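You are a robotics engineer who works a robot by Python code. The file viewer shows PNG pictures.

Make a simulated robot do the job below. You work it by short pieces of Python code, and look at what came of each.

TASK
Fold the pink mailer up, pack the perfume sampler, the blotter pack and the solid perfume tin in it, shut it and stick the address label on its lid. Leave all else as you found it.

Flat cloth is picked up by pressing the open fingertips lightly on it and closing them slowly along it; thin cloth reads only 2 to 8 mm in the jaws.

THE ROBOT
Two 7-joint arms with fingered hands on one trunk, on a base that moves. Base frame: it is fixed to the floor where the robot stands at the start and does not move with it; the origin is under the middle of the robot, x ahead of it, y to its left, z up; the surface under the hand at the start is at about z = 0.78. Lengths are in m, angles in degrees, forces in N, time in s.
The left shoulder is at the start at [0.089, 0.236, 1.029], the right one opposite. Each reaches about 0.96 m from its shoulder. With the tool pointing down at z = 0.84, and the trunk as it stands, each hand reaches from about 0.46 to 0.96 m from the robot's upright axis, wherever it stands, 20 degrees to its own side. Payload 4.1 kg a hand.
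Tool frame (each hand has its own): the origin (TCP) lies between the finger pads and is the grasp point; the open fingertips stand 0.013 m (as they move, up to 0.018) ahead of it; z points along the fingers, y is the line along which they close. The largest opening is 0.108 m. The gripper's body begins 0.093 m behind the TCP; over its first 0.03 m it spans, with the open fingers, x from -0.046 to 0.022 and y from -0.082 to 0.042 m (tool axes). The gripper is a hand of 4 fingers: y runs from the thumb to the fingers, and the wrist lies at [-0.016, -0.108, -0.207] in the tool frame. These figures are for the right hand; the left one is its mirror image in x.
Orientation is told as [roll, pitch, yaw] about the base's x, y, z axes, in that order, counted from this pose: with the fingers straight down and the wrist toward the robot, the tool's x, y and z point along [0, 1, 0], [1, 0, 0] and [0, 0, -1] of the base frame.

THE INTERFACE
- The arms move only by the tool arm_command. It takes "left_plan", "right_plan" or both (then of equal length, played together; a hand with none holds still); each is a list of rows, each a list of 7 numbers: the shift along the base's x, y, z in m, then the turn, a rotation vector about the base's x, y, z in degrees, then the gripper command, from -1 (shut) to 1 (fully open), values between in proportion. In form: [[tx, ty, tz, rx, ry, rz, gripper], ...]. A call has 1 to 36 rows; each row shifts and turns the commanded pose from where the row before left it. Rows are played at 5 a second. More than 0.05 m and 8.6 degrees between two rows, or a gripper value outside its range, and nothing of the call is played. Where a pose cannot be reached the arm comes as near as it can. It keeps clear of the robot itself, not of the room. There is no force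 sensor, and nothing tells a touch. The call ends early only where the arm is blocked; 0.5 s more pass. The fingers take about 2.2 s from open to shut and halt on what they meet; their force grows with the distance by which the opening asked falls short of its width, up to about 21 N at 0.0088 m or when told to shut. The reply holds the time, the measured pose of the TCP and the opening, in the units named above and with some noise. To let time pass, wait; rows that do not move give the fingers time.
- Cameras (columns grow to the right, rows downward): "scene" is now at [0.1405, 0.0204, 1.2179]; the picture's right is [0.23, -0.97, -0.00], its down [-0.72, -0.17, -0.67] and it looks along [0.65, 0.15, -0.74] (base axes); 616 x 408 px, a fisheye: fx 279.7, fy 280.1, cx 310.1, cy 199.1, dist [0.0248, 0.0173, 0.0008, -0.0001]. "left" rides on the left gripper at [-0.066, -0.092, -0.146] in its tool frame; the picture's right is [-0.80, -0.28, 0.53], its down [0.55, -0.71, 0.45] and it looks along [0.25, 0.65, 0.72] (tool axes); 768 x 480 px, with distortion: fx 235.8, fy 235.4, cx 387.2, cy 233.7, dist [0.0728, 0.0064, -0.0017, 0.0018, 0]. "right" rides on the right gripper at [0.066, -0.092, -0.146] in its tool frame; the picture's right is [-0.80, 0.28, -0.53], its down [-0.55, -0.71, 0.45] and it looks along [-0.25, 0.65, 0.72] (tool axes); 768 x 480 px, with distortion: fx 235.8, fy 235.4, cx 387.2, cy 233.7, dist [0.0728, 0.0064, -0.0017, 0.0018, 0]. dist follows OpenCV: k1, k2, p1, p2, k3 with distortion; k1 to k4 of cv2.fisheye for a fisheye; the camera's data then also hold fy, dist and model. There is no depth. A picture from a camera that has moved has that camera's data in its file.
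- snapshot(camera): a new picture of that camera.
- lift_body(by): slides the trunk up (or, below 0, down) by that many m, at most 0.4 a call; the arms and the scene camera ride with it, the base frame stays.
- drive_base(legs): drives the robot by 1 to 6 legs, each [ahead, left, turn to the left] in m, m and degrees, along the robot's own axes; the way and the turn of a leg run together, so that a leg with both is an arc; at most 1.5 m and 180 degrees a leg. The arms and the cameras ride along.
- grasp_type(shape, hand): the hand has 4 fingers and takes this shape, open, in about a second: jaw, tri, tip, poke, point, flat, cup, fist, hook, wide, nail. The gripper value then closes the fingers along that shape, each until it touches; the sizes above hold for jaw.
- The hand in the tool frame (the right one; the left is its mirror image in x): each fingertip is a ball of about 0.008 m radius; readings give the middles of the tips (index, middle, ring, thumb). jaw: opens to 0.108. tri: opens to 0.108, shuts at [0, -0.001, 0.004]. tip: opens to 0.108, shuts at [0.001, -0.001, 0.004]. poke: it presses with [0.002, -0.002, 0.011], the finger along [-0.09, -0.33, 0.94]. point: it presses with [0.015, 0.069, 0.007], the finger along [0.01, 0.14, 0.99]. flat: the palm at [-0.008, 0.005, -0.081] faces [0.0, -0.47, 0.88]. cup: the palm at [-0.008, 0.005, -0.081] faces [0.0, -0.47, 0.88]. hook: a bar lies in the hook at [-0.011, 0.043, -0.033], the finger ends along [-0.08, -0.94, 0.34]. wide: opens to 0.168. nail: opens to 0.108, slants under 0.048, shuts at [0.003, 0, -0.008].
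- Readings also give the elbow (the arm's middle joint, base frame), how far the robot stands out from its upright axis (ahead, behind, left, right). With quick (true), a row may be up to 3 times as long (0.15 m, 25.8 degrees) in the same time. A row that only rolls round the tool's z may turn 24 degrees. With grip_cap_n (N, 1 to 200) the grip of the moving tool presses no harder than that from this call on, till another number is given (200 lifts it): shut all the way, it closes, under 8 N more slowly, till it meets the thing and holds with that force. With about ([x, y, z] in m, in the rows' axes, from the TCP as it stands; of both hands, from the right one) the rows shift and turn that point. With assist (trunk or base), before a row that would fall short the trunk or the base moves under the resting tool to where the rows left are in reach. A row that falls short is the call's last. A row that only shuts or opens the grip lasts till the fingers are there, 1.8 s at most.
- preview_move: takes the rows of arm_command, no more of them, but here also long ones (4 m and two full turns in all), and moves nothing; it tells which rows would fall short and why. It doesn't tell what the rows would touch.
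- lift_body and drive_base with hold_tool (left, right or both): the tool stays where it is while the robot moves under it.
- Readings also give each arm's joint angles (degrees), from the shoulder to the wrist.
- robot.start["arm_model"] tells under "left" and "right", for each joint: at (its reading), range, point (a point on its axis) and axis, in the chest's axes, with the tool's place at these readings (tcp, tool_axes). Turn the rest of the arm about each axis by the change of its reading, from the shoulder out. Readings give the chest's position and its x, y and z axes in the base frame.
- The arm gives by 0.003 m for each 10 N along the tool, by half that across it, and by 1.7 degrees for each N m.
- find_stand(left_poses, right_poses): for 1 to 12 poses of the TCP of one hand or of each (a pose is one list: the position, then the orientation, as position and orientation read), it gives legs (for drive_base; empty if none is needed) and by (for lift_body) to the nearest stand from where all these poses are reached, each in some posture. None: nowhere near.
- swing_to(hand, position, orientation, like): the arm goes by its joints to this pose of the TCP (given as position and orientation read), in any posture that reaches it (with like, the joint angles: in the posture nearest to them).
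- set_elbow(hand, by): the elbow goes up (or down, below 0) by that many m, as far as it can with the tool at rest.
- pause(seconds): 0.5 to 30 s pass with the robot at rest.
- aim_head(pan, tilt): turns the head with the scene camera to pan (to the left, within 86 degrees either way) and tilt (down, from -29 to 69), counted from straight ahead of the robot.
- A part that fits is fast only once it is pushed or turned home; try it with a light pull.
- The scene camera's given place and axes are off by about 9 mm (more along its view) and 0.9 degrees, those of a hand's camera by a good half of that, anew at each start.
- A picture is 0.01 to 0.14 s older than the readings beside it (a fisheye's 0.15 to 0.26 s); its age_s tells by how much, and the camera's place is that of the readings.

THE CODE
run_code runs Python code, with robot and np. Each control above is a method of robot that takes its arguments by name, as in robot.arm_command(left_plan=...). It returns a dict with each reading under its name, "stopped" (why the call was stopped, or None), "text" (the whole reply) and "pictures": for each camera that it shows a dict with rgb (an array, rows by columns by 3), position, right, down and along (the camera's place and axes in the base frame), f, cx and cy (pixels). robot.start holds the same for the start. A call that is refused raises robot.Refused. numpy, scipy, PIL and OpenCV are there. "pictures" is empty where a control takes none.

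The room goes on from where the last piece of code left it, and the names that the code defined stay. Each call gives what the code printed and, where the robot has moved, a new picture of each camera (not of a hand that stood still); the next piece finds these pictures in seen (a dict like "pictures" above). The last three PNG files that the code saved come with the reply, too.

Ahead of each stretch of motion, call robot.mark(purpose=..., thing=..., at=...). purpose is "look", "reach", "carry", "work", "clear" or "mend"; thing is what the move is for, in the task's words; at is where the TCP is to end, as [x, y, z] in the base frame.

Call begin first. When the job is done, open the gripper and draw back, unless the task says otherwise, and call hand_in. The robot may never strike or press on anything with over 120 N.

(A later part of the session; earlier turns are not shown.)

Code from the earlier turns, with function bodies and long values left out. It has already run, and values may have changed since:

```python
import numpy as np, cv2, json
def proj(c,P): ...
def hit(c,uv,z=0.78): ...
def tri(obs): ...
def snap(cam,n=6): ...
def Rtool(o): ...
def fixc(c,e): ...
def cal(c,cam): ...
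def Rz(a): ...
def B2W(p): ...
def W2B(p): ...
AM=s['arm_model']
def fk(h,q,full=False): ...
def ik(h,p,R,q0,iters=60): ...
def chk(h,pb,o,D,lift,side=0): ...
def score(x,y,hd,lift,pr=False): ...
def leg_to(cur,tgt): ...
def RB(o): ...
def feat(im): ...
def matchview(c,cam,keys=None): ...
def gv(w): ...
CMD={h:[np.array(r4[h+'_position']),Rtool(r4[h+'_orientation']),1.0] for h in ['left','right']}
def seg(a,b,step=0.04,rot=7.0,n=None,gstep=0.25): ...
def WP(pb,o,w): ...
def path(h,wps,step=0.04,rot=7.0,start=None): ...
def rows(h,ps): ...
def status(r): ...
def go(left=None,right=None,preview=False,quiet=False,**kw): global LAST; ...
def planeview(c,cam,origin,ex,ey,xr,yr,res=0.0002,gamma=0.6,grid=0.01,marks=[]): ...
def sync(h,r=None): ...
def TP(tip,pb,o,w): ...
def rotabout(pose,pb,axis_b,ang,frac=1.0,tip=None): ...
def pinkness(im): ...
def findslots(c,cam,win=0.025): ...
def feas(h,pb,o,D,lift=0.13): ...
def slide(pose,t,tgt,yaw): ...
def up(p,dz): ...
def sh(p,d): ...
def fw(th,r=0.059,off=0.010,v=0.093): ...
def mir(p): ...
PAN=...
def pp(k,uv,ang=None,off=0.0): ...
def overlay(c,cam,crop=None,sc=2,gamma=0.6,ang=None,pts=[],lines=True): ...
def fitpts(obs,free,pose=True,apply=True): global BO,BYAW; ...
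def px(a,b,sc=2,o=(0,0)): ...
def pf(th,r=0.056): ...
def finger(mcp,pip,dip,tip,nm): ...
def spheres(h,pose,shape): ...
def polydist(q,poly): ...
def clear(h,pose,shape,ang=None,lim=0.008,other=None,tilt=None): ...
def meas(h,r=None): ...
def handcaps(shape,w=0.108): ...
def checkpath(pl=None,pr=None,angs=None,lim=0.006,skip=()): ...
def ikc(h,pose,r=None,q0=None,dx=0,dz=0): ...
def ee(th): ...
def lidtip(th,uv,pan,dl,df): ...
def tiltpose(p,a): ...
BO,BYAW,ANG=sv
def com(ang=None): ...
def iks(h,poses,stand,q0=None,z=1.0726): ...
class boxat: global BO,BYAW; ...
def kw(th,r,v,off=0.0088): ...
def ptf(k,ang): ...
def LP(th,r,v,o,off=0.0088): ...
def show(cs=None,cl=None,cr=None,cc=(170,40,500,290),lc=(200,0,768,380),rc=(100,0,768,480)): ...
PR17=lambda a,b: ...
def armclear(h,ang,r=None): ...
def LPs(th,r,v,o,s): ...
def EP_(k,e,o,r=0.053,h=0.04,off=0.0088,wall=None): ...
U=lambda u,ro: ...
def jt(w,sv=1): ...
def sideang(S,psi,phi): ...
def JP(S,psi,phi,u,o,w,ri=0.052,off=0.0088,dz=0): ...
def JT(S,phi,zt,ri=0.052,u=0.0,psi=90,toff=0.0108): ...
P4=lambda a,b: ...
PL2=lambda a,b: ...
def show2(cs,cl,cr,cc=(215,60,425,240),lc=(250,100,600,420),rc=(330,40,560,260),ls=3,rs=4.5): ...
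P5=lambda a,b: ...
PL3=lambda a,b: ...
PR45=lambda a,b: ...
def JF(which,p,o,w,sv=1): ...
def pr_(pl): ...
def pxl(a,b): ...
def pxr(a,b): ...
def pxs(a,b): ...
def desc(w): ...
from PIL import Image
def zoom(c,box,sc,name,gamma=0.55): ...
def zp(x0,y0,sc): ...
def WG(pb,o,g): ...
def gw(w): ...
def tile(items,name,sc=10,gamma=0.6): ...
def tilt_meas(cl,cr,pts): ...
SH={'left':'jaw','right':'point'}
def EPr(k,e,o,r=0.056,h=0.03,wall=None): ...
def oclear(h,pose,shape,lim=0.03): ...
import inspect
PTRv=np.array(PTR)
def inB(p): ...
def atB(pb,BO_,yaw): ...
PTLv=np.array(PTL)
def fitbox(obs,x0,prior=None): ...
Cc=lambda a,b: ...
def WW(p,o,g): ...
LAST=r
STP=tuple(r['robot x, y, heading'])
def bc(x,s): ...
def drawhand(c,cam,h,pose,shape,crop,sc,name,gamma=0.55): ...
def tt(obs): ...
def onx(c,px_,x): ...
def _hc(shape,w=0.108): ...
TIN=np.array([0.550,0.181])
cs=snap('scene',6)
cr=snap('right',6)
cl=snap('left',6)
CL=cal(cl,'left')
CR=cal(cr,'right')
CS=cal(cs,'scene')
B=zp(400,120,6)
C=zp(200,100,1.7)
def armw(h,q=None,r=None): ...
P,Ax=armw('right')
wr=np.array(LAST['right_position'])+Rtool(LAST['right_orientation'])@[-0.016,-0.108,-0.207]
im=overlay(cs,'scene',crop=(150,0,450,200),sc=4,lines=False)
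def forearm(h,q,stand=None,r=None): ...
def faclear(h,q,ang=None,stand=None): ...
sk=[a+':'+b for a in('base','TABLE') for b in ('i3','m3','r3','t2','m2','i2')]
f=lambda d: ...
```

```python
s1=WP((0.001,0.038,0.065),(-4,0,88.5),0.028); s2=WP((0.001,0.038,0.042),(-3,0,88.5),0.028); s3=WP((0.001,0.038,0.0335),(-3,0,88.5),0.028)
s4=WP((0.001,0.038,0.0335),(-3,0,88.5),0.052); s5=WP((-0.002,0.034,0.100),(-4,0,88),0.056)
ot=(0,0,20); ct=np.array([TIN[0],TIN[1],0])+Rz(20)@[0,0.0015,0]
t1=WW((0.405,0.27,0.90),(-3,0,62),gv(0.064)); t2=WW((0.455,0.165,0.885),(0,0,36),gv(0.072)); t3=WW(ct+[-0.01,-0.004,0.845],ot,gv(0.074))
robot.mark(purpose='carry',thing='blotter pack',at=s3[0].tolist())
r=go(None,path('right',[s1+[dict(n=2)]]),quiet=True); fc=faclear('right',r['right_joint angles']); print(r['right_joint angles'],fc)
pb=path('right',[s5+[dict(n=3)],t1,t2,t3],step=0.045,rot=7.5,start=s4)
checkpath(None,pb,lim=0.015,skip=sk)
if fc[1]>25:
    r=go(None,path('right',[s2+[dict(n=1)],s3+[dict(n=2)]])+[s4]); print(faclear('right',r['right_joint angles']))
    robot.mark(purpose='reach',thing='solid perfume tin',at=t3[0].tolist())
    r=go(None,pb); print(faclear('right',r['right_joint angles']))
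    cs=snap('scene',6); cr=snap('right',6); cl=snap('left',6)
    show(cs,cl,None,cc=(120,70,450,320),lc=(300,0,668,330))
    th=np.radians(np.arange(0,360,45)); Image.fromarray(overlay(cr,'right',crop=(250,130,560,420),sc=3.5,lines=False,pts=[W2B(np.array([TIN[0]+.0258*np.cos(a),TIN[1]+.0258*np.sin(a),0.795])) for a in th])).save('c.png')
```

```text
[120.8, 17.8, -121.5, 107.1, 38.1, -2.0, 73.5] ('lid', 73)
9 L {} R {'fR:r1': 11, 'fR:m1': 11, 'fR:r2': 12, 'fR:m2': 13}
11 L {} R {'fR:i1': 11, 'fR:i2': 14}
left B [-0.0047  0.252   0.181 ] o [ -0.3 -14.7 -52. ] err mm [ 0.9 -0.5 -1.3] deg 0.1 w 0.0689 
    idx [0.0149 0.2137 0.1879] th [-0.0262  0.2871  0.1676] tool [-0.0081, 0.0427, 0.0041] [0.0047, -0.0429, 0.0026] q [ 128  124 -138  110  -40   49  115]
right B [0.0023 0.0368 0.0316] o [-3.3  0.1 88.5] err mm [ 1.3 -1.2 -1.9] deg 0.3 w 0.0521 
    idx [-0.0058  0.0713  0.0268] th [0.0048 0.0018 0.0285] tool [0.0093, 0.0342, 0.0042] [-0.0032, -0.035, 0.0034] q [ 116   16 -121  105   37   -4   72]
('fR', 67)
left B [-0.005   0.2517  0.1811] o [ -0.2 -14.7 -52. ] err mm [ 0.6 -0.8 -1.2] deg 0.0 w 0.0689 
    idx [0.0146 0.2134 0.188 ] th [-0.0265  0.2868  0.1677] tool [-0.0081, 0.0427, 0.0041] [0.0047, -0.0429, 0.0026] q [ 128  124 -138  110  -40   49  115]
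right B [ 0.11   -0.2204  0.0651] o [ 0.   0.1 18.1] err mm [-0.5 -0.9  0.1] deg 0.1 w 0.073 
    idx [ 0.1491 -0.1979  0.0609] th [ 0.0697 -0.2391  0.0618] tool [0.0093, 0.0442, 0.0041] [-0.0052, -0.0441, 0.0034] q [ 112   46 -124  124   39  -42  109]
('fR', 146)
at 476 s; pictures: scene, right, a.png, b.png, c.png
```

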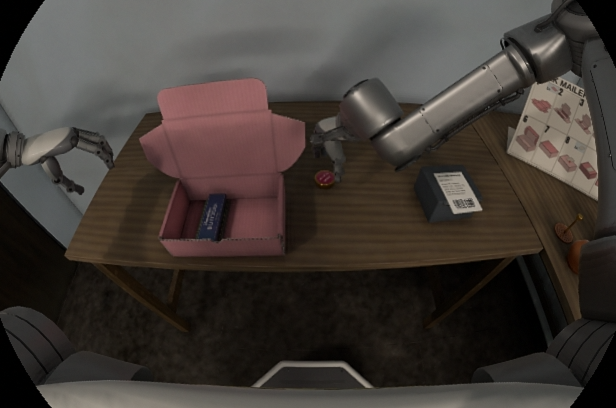

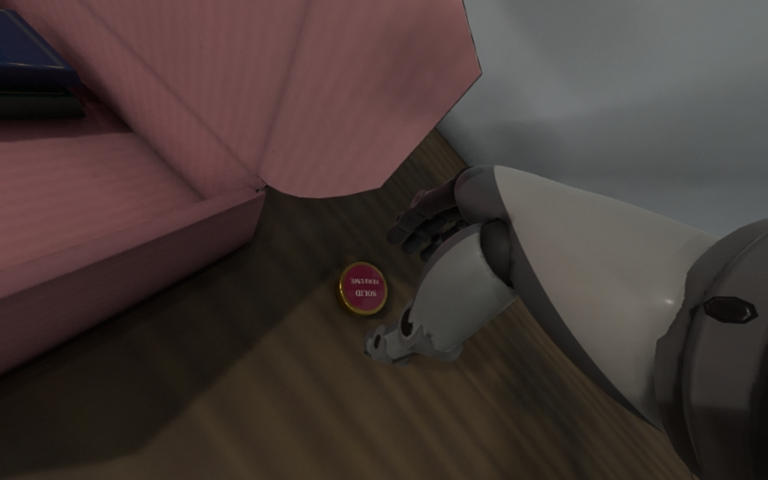

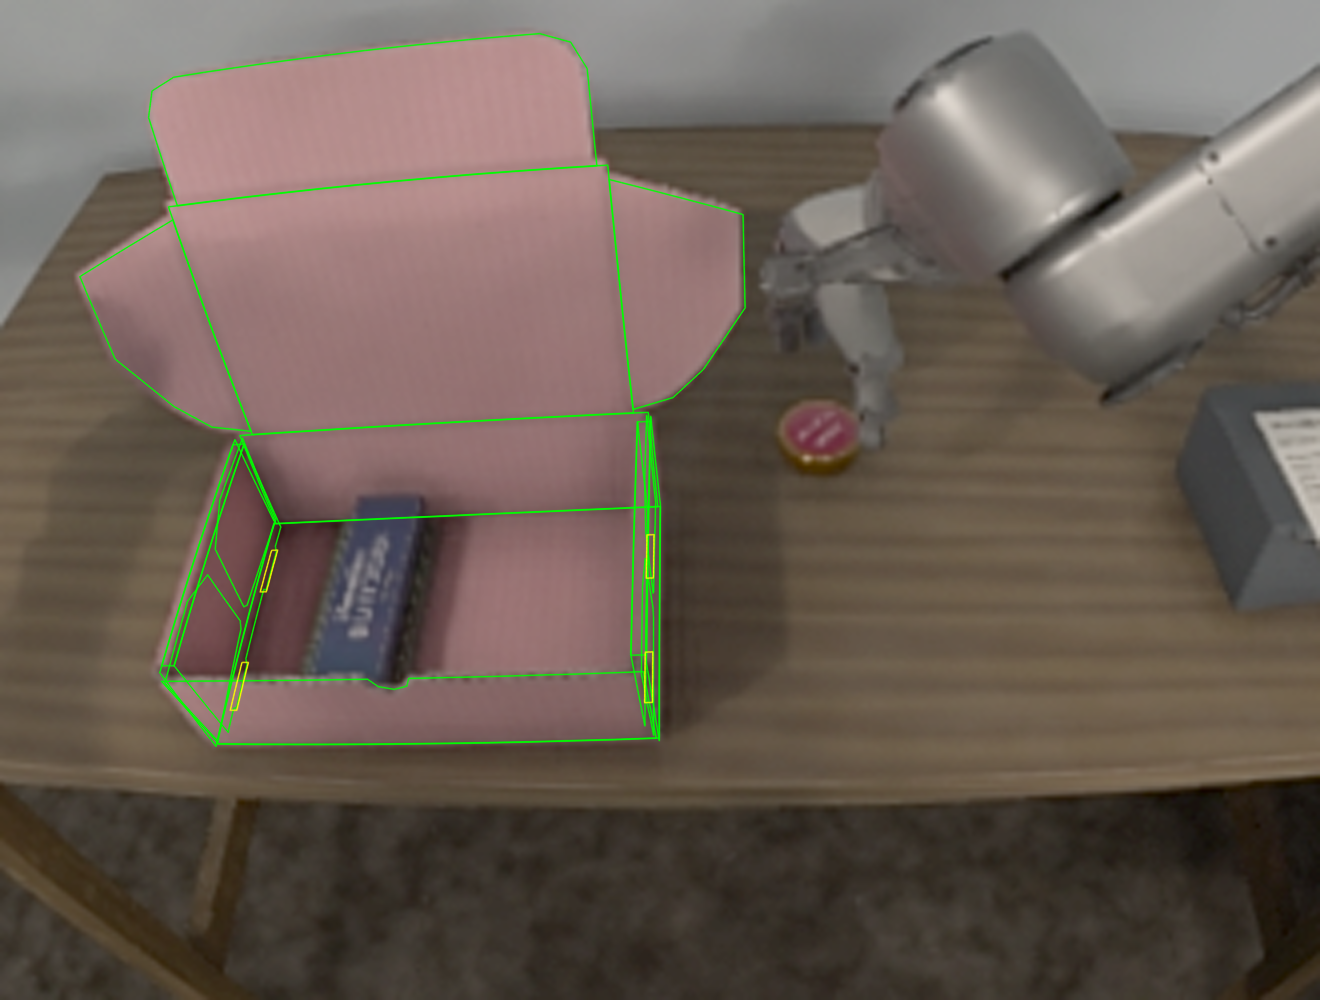

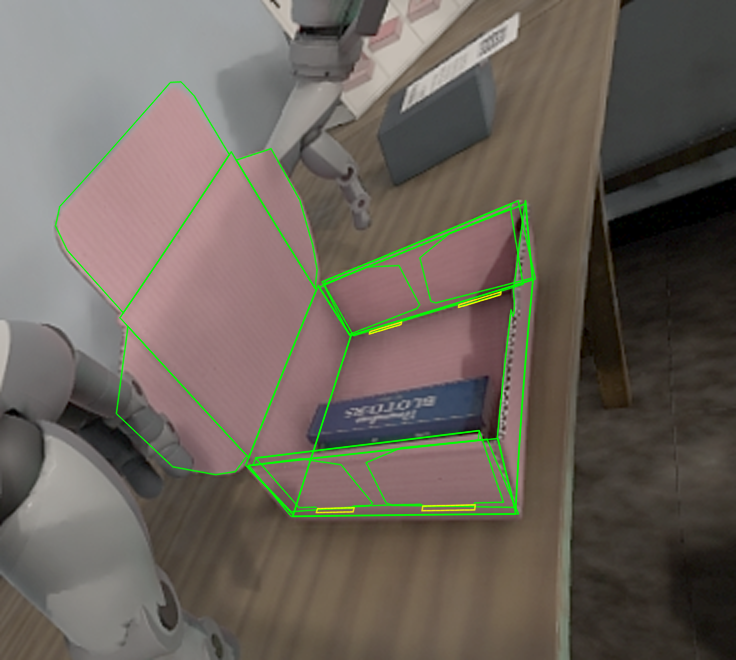

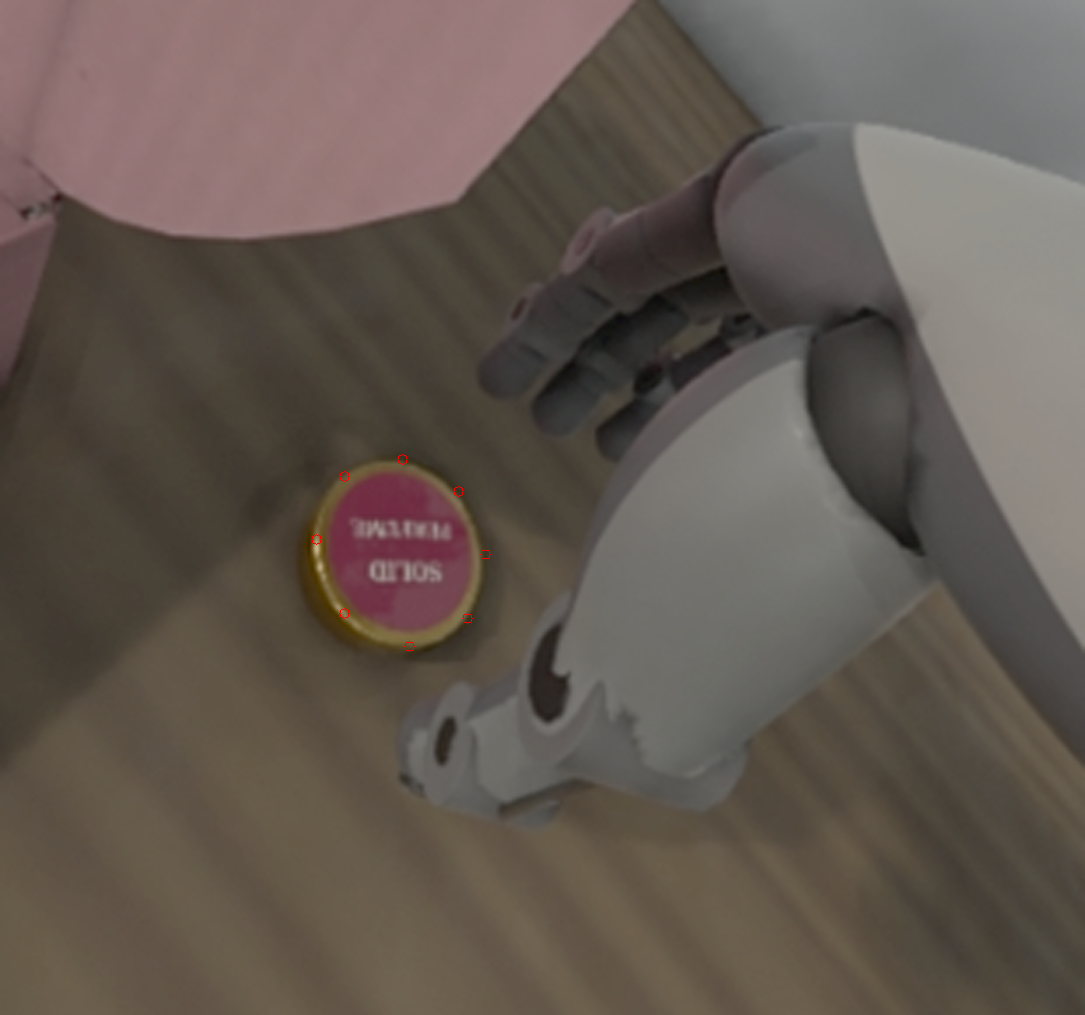

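```python
g2=WW(ct+[-0.001,0,0.812],ot,gv(0.074)); g3=WW(ct+[0,0,0.7940],ot,gv(0.072)); g4=[g3[0],g3[1],gv(0.041)]
pr=path('right',[g2+[dict(n=2)],g3+[dict(n=2)]])+[g4]
G=gv(0.041)
c1=WW(ct+[-0.006,-0.003,0.83],ot,G); c2=WW((0.45,0.16,0.885),(0,0,23),G); c3=WW((0.408,0.255,0.895),(0,0,26),G)
hov=WP((-0.006,-0.048,0.095),(0,0,25),0.041)
pc=path('right',[c1+[dict(n=2)],c2,c3,hov],step=0.04,rot=7.5,start=g4)
checkpath(None,pr+pc,lim=0.015,skip=sk)
robot.mark(purpose='reach',thing='solid perfume tin',at=g3[0].tolist())
r=go(None,pr,quiet=True,grip_cap_n=12); print(r['right_position'],r['stopped'],r['right_grip_width'],r['right_fingertips'])
if 0.044<r['right_grip_width']<0.058:
    robot.mark(purpose='carry',thing='solid perfume tin',at=hov[0].tolist())
    r=go(None,pc); print(faclear('right',r['right_joint angles']))
cs=snap('scene',4); cr=snap('right',4); cl=snap('left',4)
show(cs,cl,cr,cc=(120,70,450,320),lc=(300,0,668,330),rc=(100,0,668,480))
```

```text
[0.5514, 0.1816, 0.7931] None 0.0434 [[0.0098, 0.0303, 0.0038], [-0.0092, 0.0289, 0.0047], [-0.0278, 0.0243, 0.0001], [-0.002, -0.0309, 0.003]]
at 479 s; pictures: scene, right, a.png, b.png, c.png
```

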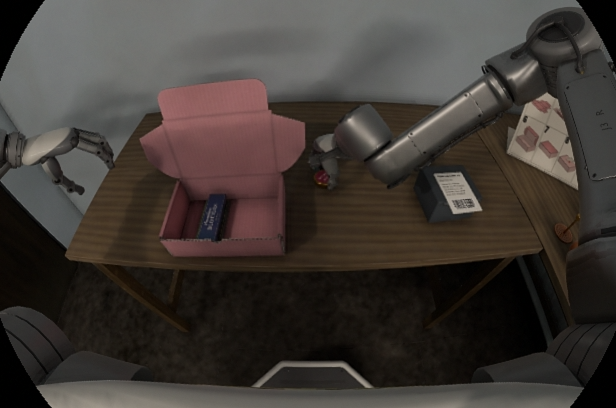

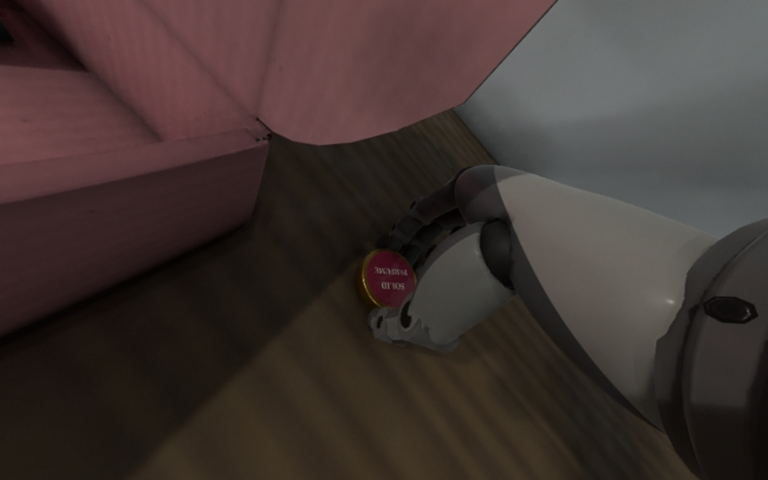

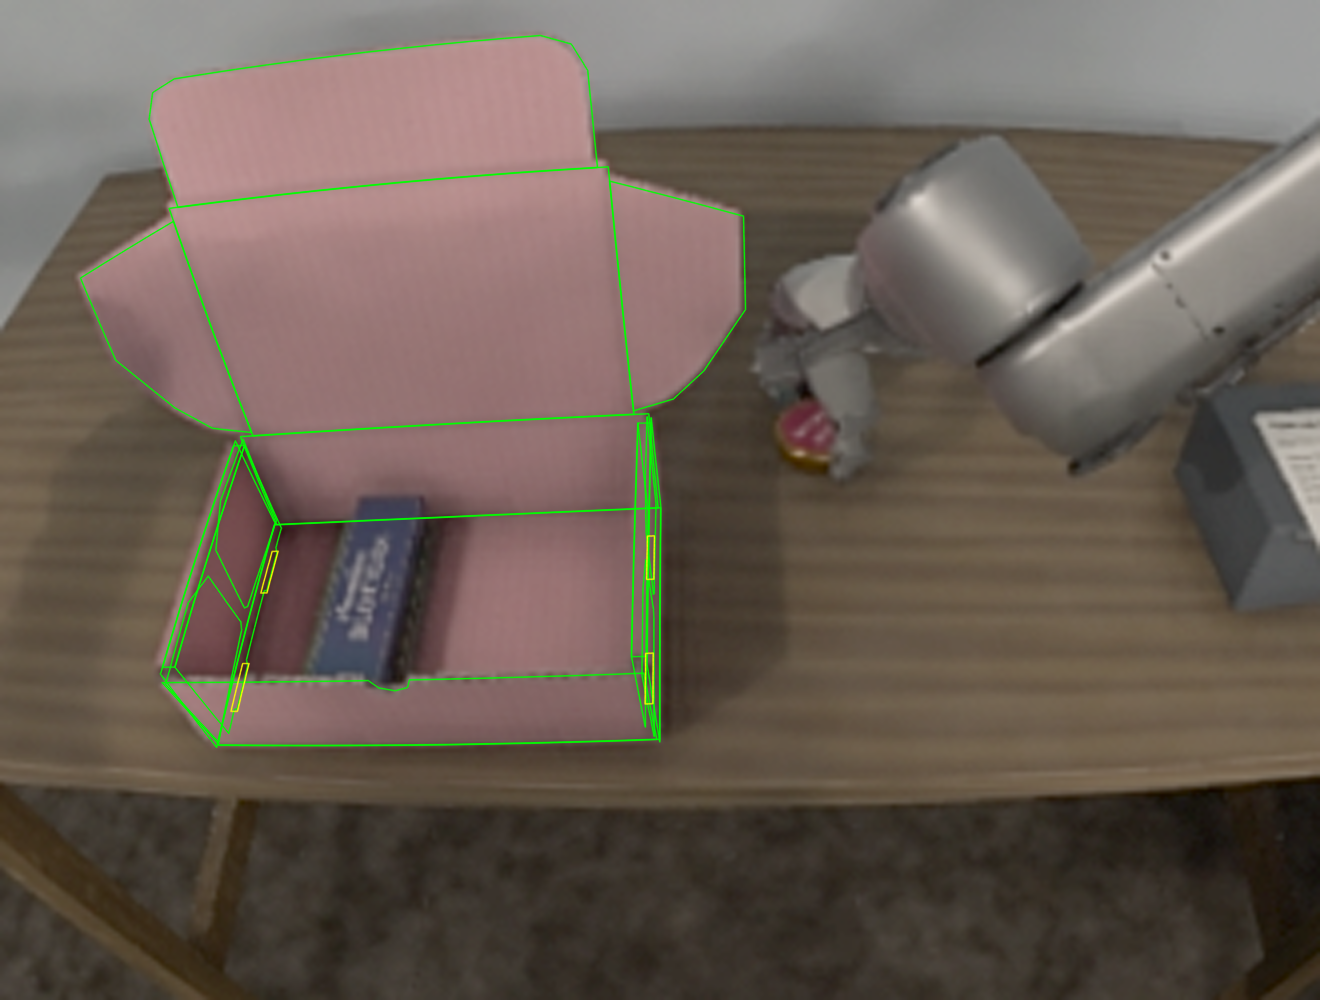

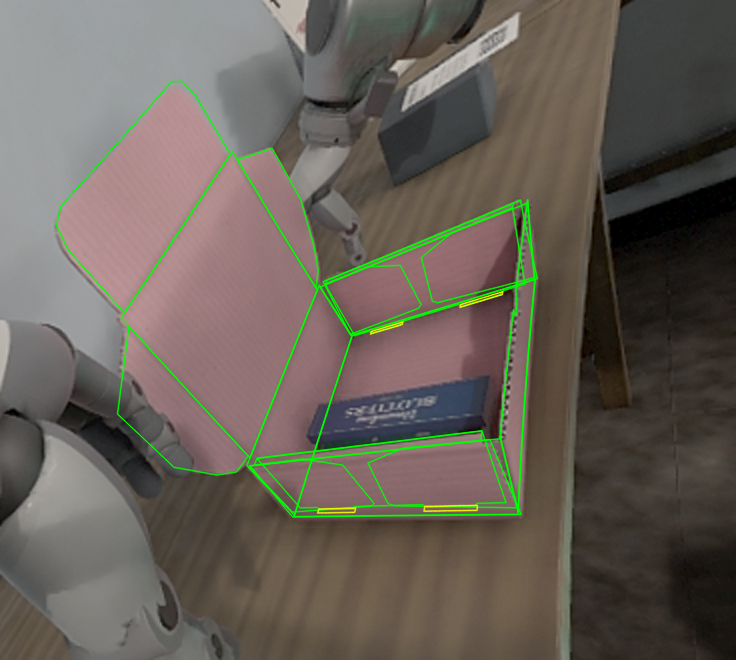

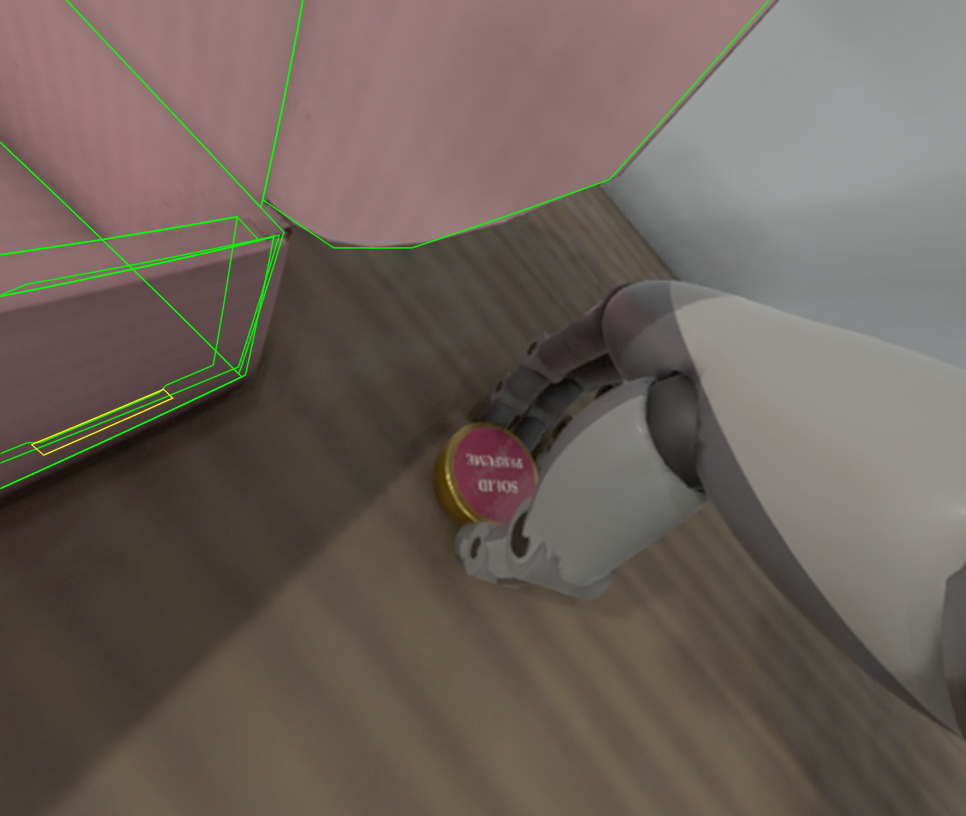

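```python
robot.mark(purpose='carry',thing='solid perfume tin',at=hov[0].tolist())
d1=WP((-0.005,-0.048,0.06),(0,0,25),0.041)
r=go(None,pc+path('right',[d1+[dict(n=1)]],start=hov)); print(faclear('right',r['right_joint angles']))
cs=snap('scene',4); cr=snap('right',4); cl=snap('left',4)
show(cs,cl,cr,cc=(120,70,350,290),lc=(300,0,668,330),rc=(100,0,668,480))
```

```text
left B [-0.0052  0.252   0.1811] o [ -0.2 -14.8 -52. ] err mm [ 0.4 -0.5 -1.2] deg 0.1 w 0.0689 
    idx [0.0144 0.2137 0.1881] th [-0.0266  0.2871  0.1676] tool [-0.0081, 0.0427, 0.0041] [0.0047, -0.0429, 0.0026] q [ 128  124 -138  110  -40   49  115]
right B [-0.0055 -0.0486  0.0595] o [ 0.   0.3 25. ] err mm [-0.5 -0.6 -0.5] deg 0.3 w 0.0433 
    idx [ 0.0178 -0.027   0.0555] th [-0.0326 -0.0637  0.0568] tool [0.0098, 0.0303, 0.0038] [-0.0022, -0.0309, 0.0029] q [ 117   24 -115  128   43  -54  124]
('oR', 129)
at 482 s; pictures: scene, right, a.png, b.png, c.png
```

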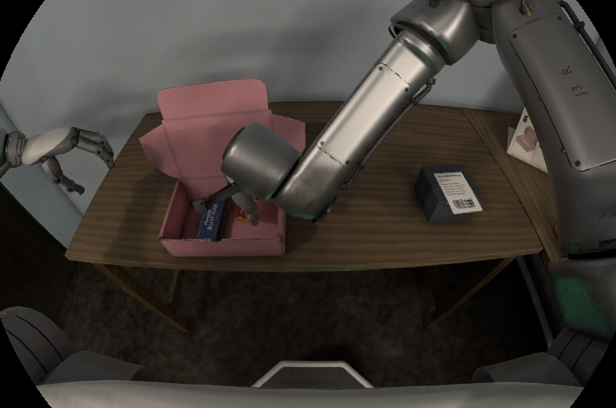

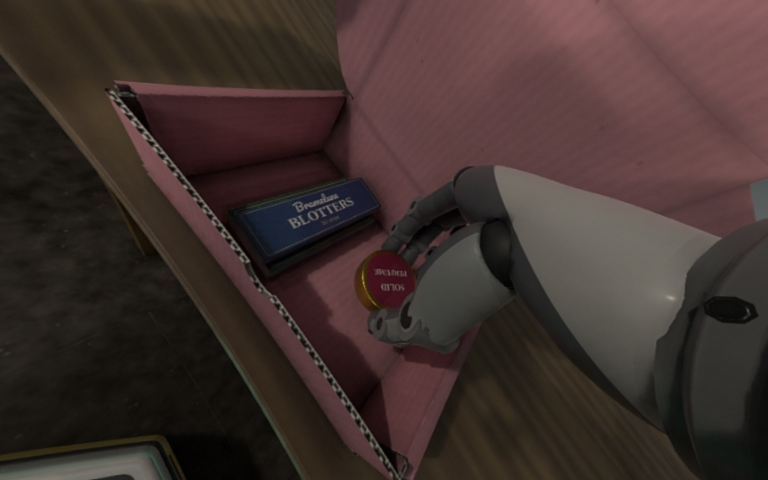

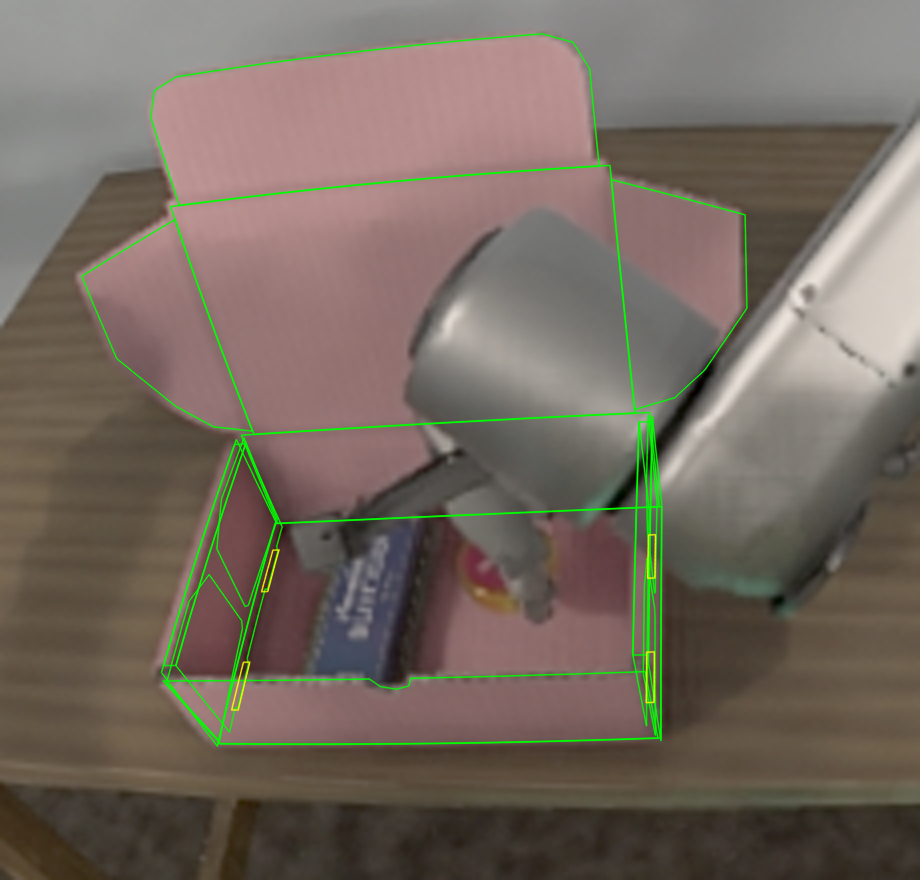

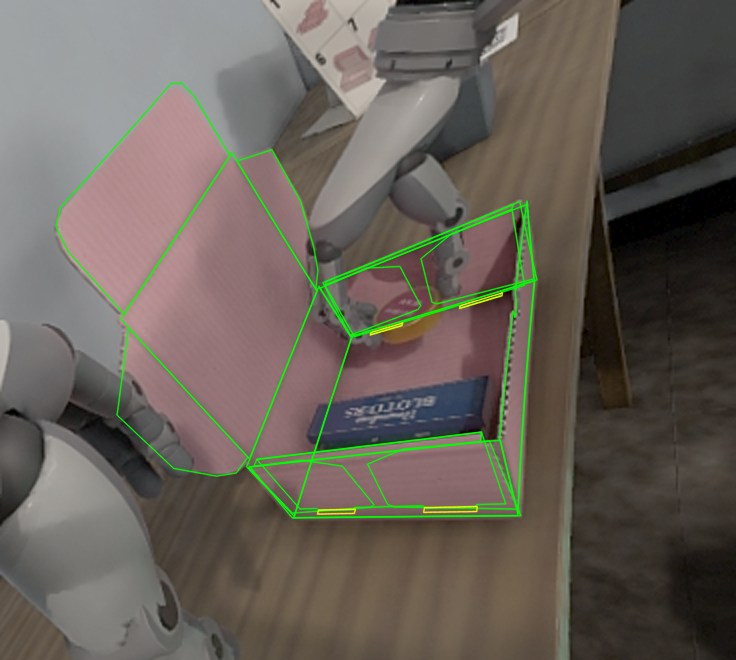

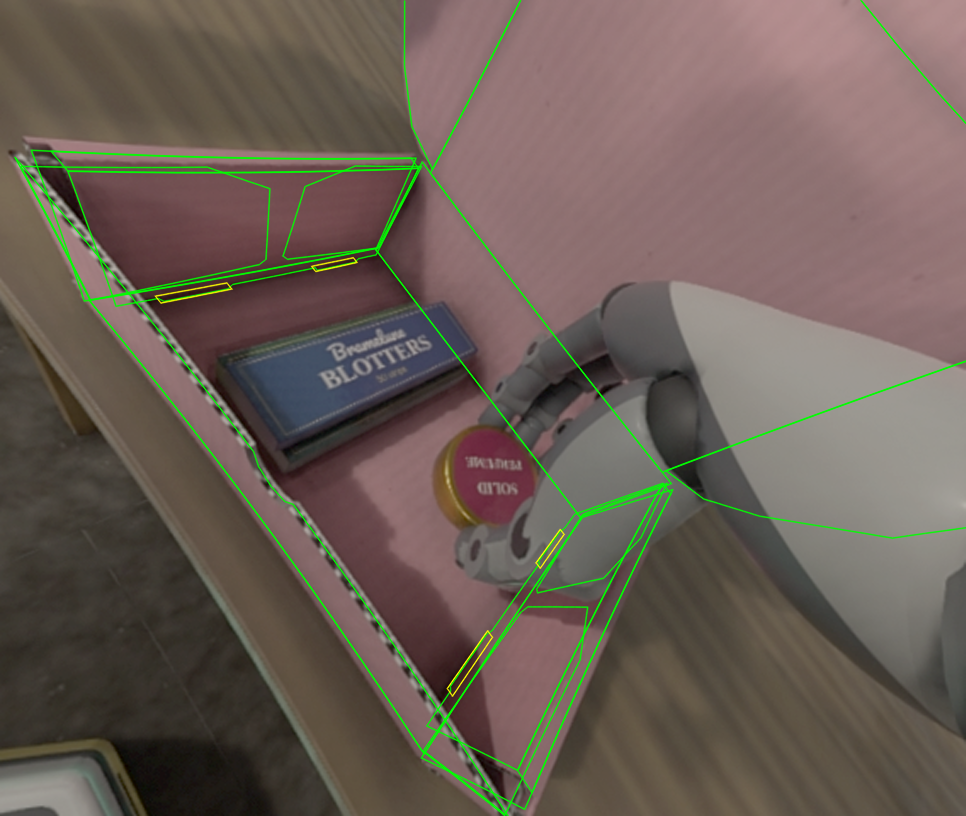

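```python
def FP(S,f,o,a=0.062,d=0.05,off=0.0088,lid=None,K=None,an=None):
    sv=1 if S=='L' else -1; an=dict(an or ANG); an['f'+S]=f
    if lid is not None: an['lid']=lid
    if K is not None: an['K']=K
    p=pp('f'+S,(0.1475+a,sv*(0.11+d)),an,-off)[0]
    tip=PTLv if S=='L' else PTRv
    return TP(tip,p,(o[0]*sv,o[1],o[2]*sv),.108),an
Rh=WP((-0.005,-0.048,0.0085),(0,0,25),0.062)
ks=[(6,(0,-42,-80),0.09,0.016,None),(6,(0,-42,-82),0.052,0.016,None),(14,(0,-42,-82),0.05,0.0088,88),(30,(0,-42,-80),0.05,0.0088,88),(50,(0,-42,-78),0.049,0.0088,88),(70,(0,-42,-74),0.048,0.0088,88),(90,(0,-42,-70),0.047,0.0088,87),(112,(0,-42,-66),0.046,0.0088,86)]
PF=[FP('L',f,o,d=d,off=off,K=K) for f,o,d,off,K in ks]
for k,(p,an),s in zip(ks,PF,iks('left',[p for p,_ in PF],STP)):
    print(k[0],W2B(p[0]+p[1]@PTLv),s[:3],clear('left',p,'point',an,0.01,other=('right',Rh,'jaw')),faclear('left',s[0],an,STP))
pl=path('left',[p for p,_ in PF],step=0.03,rot=7.5)
go(pl,None,preview=True);
```

```text
6 [0.0936 0.2012 0.1331] (array([  60,   86, -101,   75,   17,   79,   51]), np.float64(0.0), 36) {} ('TABLE', 44)
6 [0.0975 0.1634 0.1328] (array([ 52,  84, -85,  77,   9,  74,  57]), np.float64(0.0), 40) {'fL:i2': 4, 'fL:i3': 5} ('TABLE', 72)
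14 [0.0771 0.1606 0.134 ] (array([ 45,  86, -78,  81,   7,  72,  58]), np.float64(0.0), 42) {'fL:i2': -1, 'fL:i3': 0} ('TABLE', 63)
30 [0.0633 0.1577 0.1344] (array([ 39,  89, -72,  87,   7,  68,  58]), np.float64(0.0), 46) {'fL:i3': 0, 'fL:i2': 1} ('TABLE', 66)
50 [0.0488 0.1482 0.1348] (array([ 34,  91, -68,  93,   8,  64,  56]), np.float64(0.0), 51) {'fL:i3': 0, 'fL:i2': 4} ('TABLE', 59)
70 [0.0386 0.1347 0.1351] (array([ 28,  94, -63, 101,  11,  56,  53]), np.float64(0.0), 42) {'fL:i3': 0, 'fL:i2': 7} ('TABLE', 59)
90 [0.036  0.1188 0.1359] (array([ 23,  96, -59, 108,  16,  49,  49]), np.float64(0.0), 35) {'fL:i3': 0, 'fL:i2': 9} ('TABLE', 56)
112 [0.0394 0.1009 0.1366] (array([ 19,  97, -55, 114,  21,  41,  45]), np.float64(0.0), 29) {'fL:i3': 0, 'fL:i2': 10} ('TABLE', 57)
14 rows; every row is in reach
left fingertips at the last pose, as now bent (base frame): [[0.457, 0.512, 0.896], [0.473, 0.519, 0.896], [0.489, 0.53, 0.898], [0.441, 0.576, 0.839]]
at 482 s; pictures: scene
```

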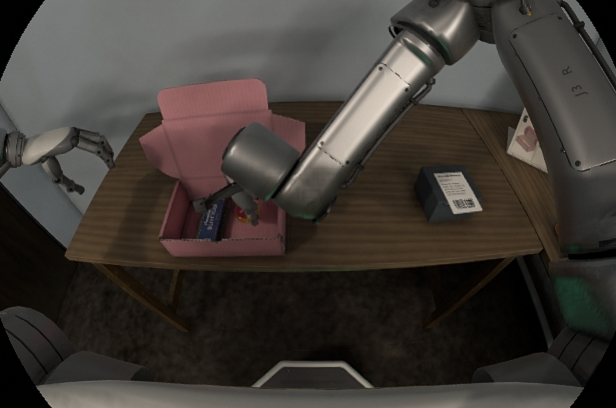

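```python
d2=WP((-0.005,-0.048,0.028),(0,0,25),0.041); d3=WP((-0.005,-0.048,0.0162),(0,0,25),0.041); d4=WP((-0.005,-0.048,0.0162),(0,0,25),0.062)
robot.mark(purpose='carry',thing='solid perfume tin',at=d3[0].tolist())
r=go(None,path('right',[d2+[dict(n=2)],d3+[dict(n=2)]])+[d4],quiet=True)
robot.mark(purpose='reach',thing='pink mailer lid: left flap',at=PF[1][0][0].tolist())
r=robot.grasp_type(shape='point',hand='left'); LAST=r; SH['left']='point'; CMD['left'][2]=1.0
ks=[(6,(0,-32,-78),0.095,0.018,None),(6,(0,-33,-83),0.053,0.017,None),(14,(0,-33,-83),0.05,0.0088,88),(30,(0,-33,-81),0.05,0.0088,88),(50,(0,-33,-78),0.049,0.0088,88),(70,(0,-33,-74),0.048,0.0088,88),(90,(0,-33,-70),0.047,0.0088,87),(112,(0,-33,-66),0.046,0.0088,86)]
PF=[FP('L',f,o,d=d,off=off,K=K) for f,o,d,off,K in ks]
for k,(p,an) in zip(ks,PF): print(k[0],clear('left',p,'point',an,0.01,other=('right',Rh,'jaw')))
pl=path('left',[PF[0][0],PF[1][0]+[dict(n=2)]],step=0.03,rot=7.5); pr=path('right',[Rh+[dict(n=3)]])
checkpath(pl,None,lim=0.008,skip=sk)
r=go(pl,pr,grip_cap_n=200); print(faclear('left',r['left_joint angles']),r['left_fingertips'][0])
cs=snap('scene',4); cr=snap('right',4); cl=snap('left',4)
show(cs,cl,cr,cc=(20,40,350,290),lc=(200,0,668,400),rc=(100,0,668,480))
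```

```text
6 {}
6 {'fL:i2': 5, 'fL:i3': 6}
14 {'fL:i2': -1, 'fL:i3': 0}
30 {'fL:i3': 0, 'fL:i2': 1}
50 {'fL:i3': 0, 'fL:i2': 3}
70 {'fL:i3': 0, 'fL:i2': 5}
90 {'fL:i3': 0, 'fL:i2': 7}
112 {'fL:i3': 0, 'fL:i2': 8}
6 L {'fL:i2': 5, 'fL:i3': 6} R {}
left B [0.1066 0.2212 0.0949] o [ -0.2 -32.9 -82.7] err mm [ 0.4 -1.4 -0.3] deg 0.3 w 0.1036 
    idx [0.099  0.1633 0.1309] th [0.0978 0.2061 0.1379] tool [-0.0148, 0.067, 0.0005] [-0.0107, 0.035, -0.0285] q [  79   87 -119   82   14   71   52]
right B [-0.0028 -0.0493  0.0143] o [ 0.2  0.1 25. ] err mm [ 2.2 -1.3  5.8] deg 0.2 w 0.0487 
    idx [ 0.0254 -0.0261  0.0105] th [-0.0275 -0.0627  0.011 ] tool [0.0092, 0.0353, 0.0038] [-0.0017, -0.0281, 0.0033] q [ 111   21 -117  125   37  -56  126]
('TABLE', 88) [-0.0148, 0.067, 0.0005]
at 488 s; pictures: scene, right, left, a.png, b.png, c.png
```

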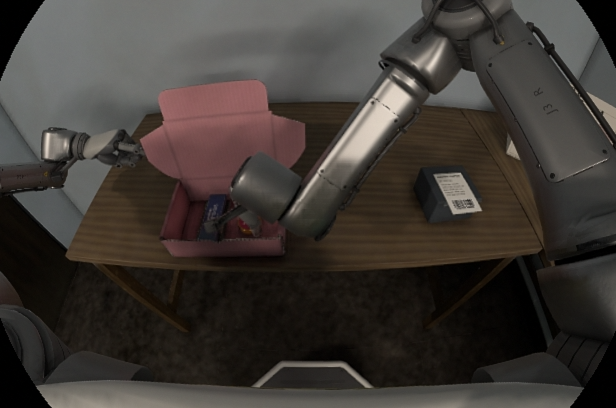

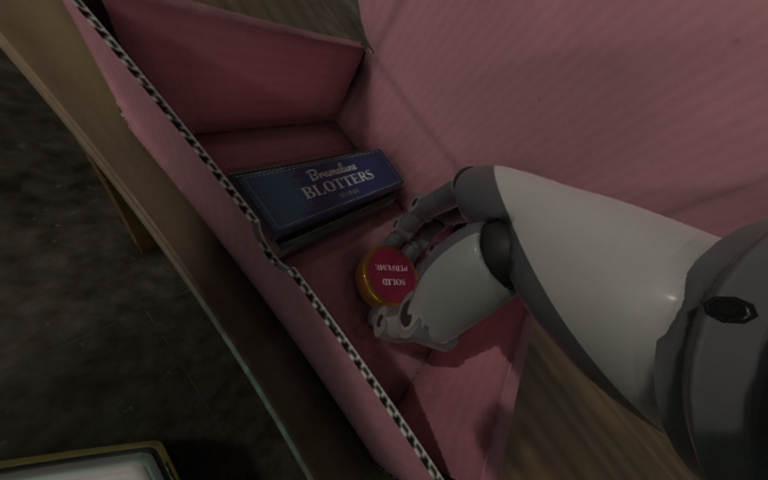

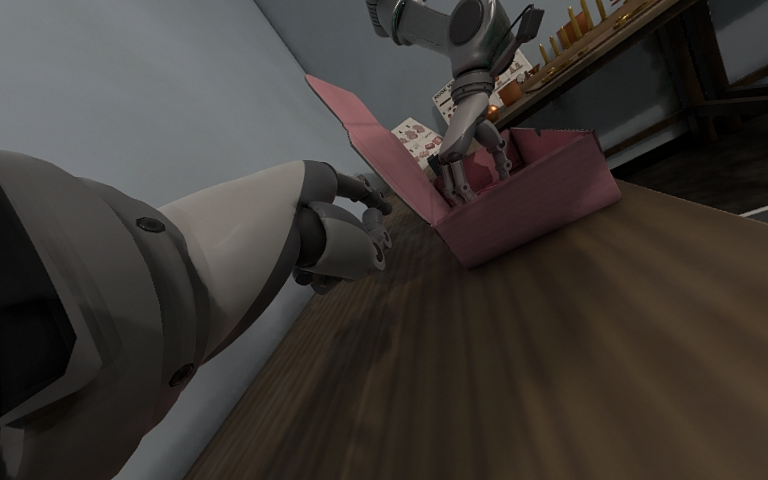

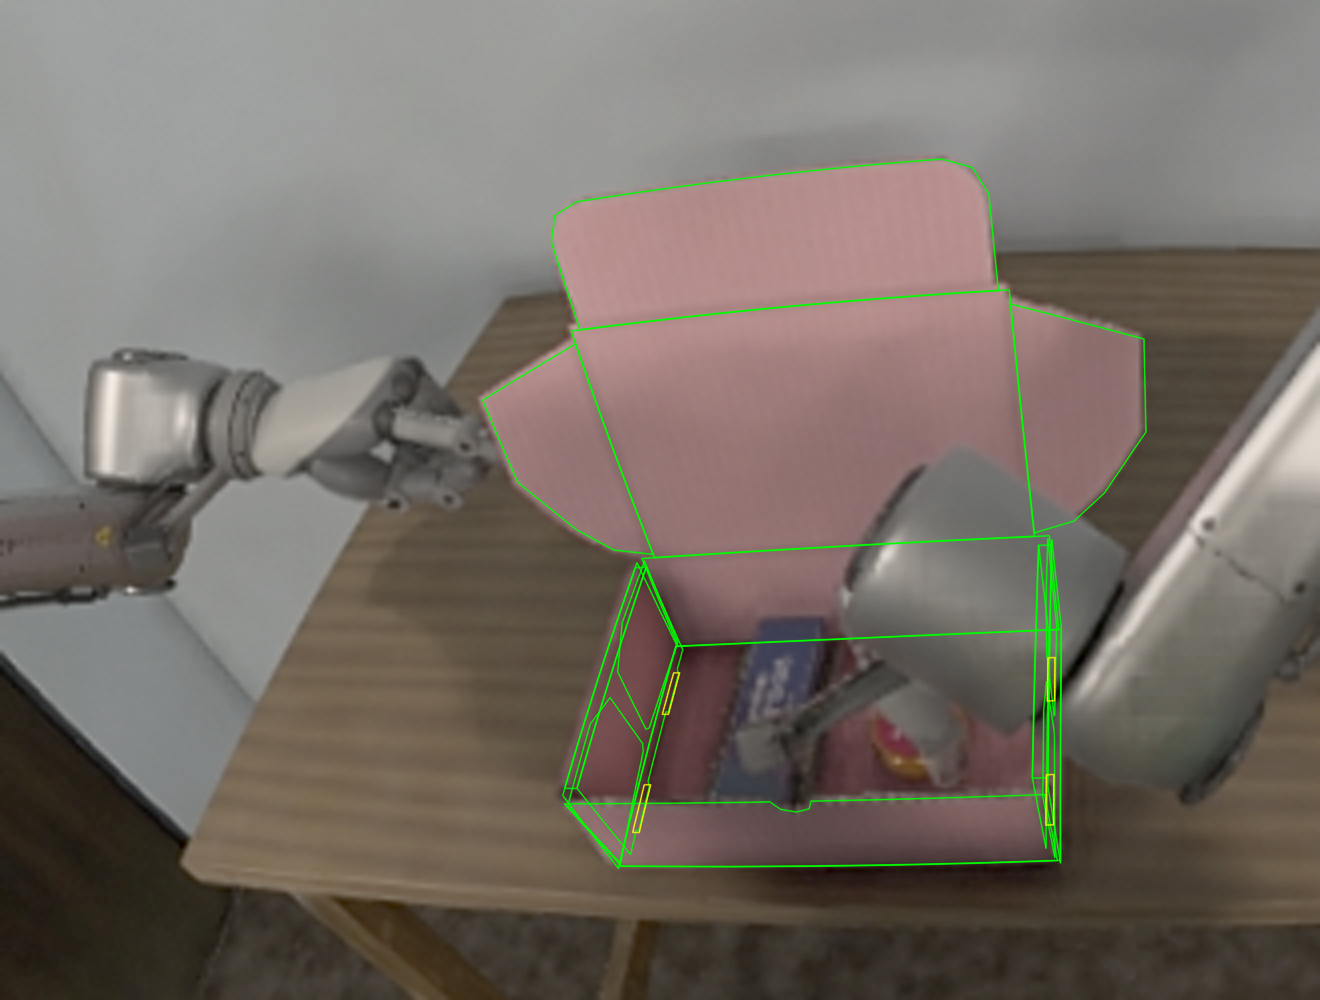

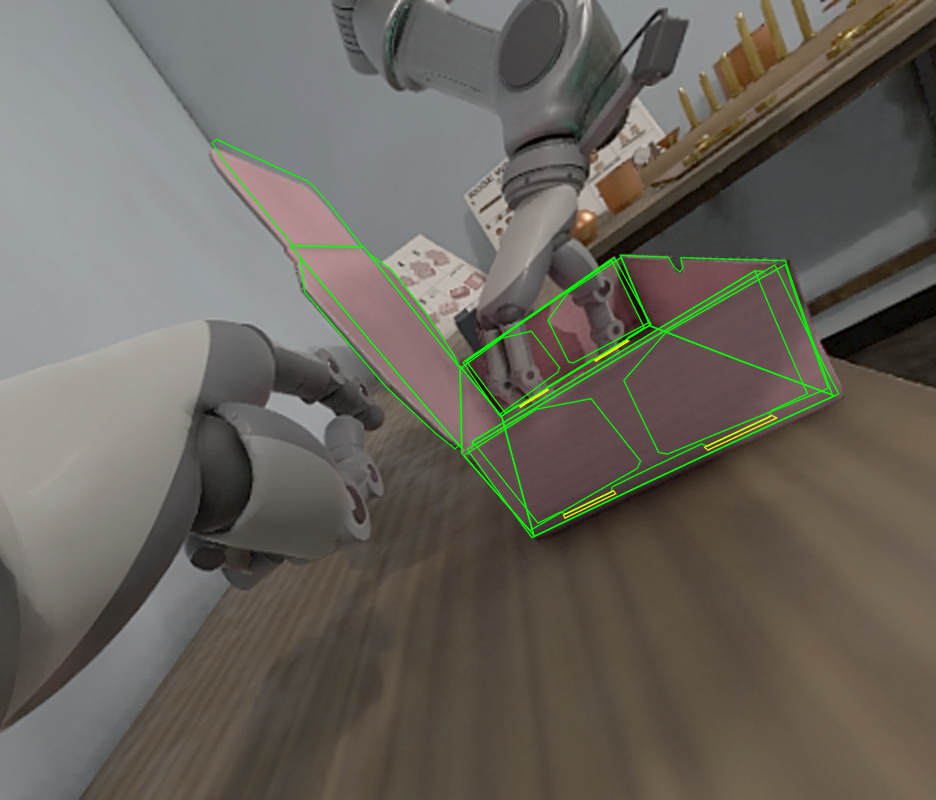

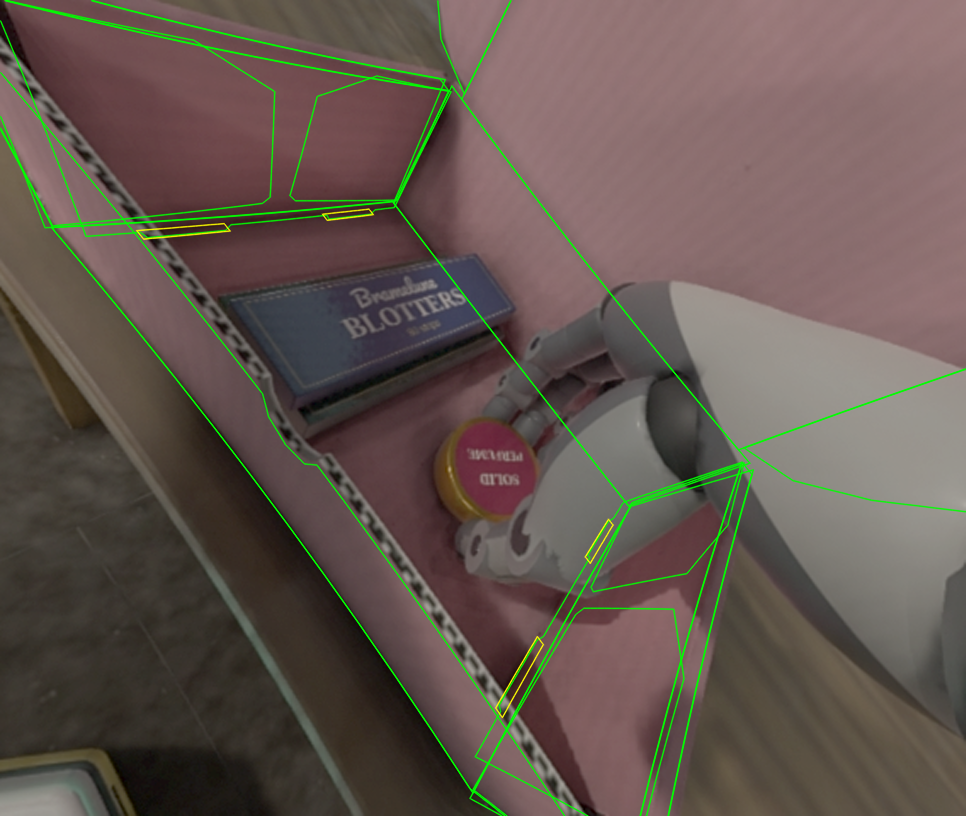

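```python
pl=path('left',[p+[dict(n=2)] for p,_ in PF[2:6]])
robot.mark(purpose='work',thing='pink mailer lid: left flap',at=PF[7][0][0].tolist())
r=go(pl,None); print(faclear('left',r['left_joint angles']),r['left_fingertips'][0])
ANG.update(fL=68,K=87)
cs=snap('scene',4); cr=snap('right',4); cl=snap('left',4)
show(cs,cl,None,cc=(70,60,330,270),lc=(250,30,668,330))
```

```text
left B [0.0369 0.1932 0.0974] o [ -0.3 -32.9 -73.7] err mm [-0.2 -0.  -0.1] deg 0.3 w 0.0 
    idx [0.0386 0.1348 0.1334] th [0.0307 0.1769 0.1404] tool [-0.0148, 0.067, 0.0005] [-0.0107, 0.035, -0.0285] q [  78  101 -118  106   14   52   50]
right B [-0.0028 -0.0493  0.0143] o [ 0.1  0.1 25. ] err mm [ 2.2 -1.3  5.8] deg 0.1 w 0.0487 
    idx [ 0.0254 -0.0261  0.0105] th [-0.0275 -0.0627  0.011 ] tool [0.0092, 0.0353, 0.0038] [-0.0017, -0.0281, 0.0033] q [ 111   21 -117  125   37  -56  126]
('TABLE', 83) [-0.0148, 0.067, 0.0005]
at 491 s; pictures: scene, left, a.png, b.png
```

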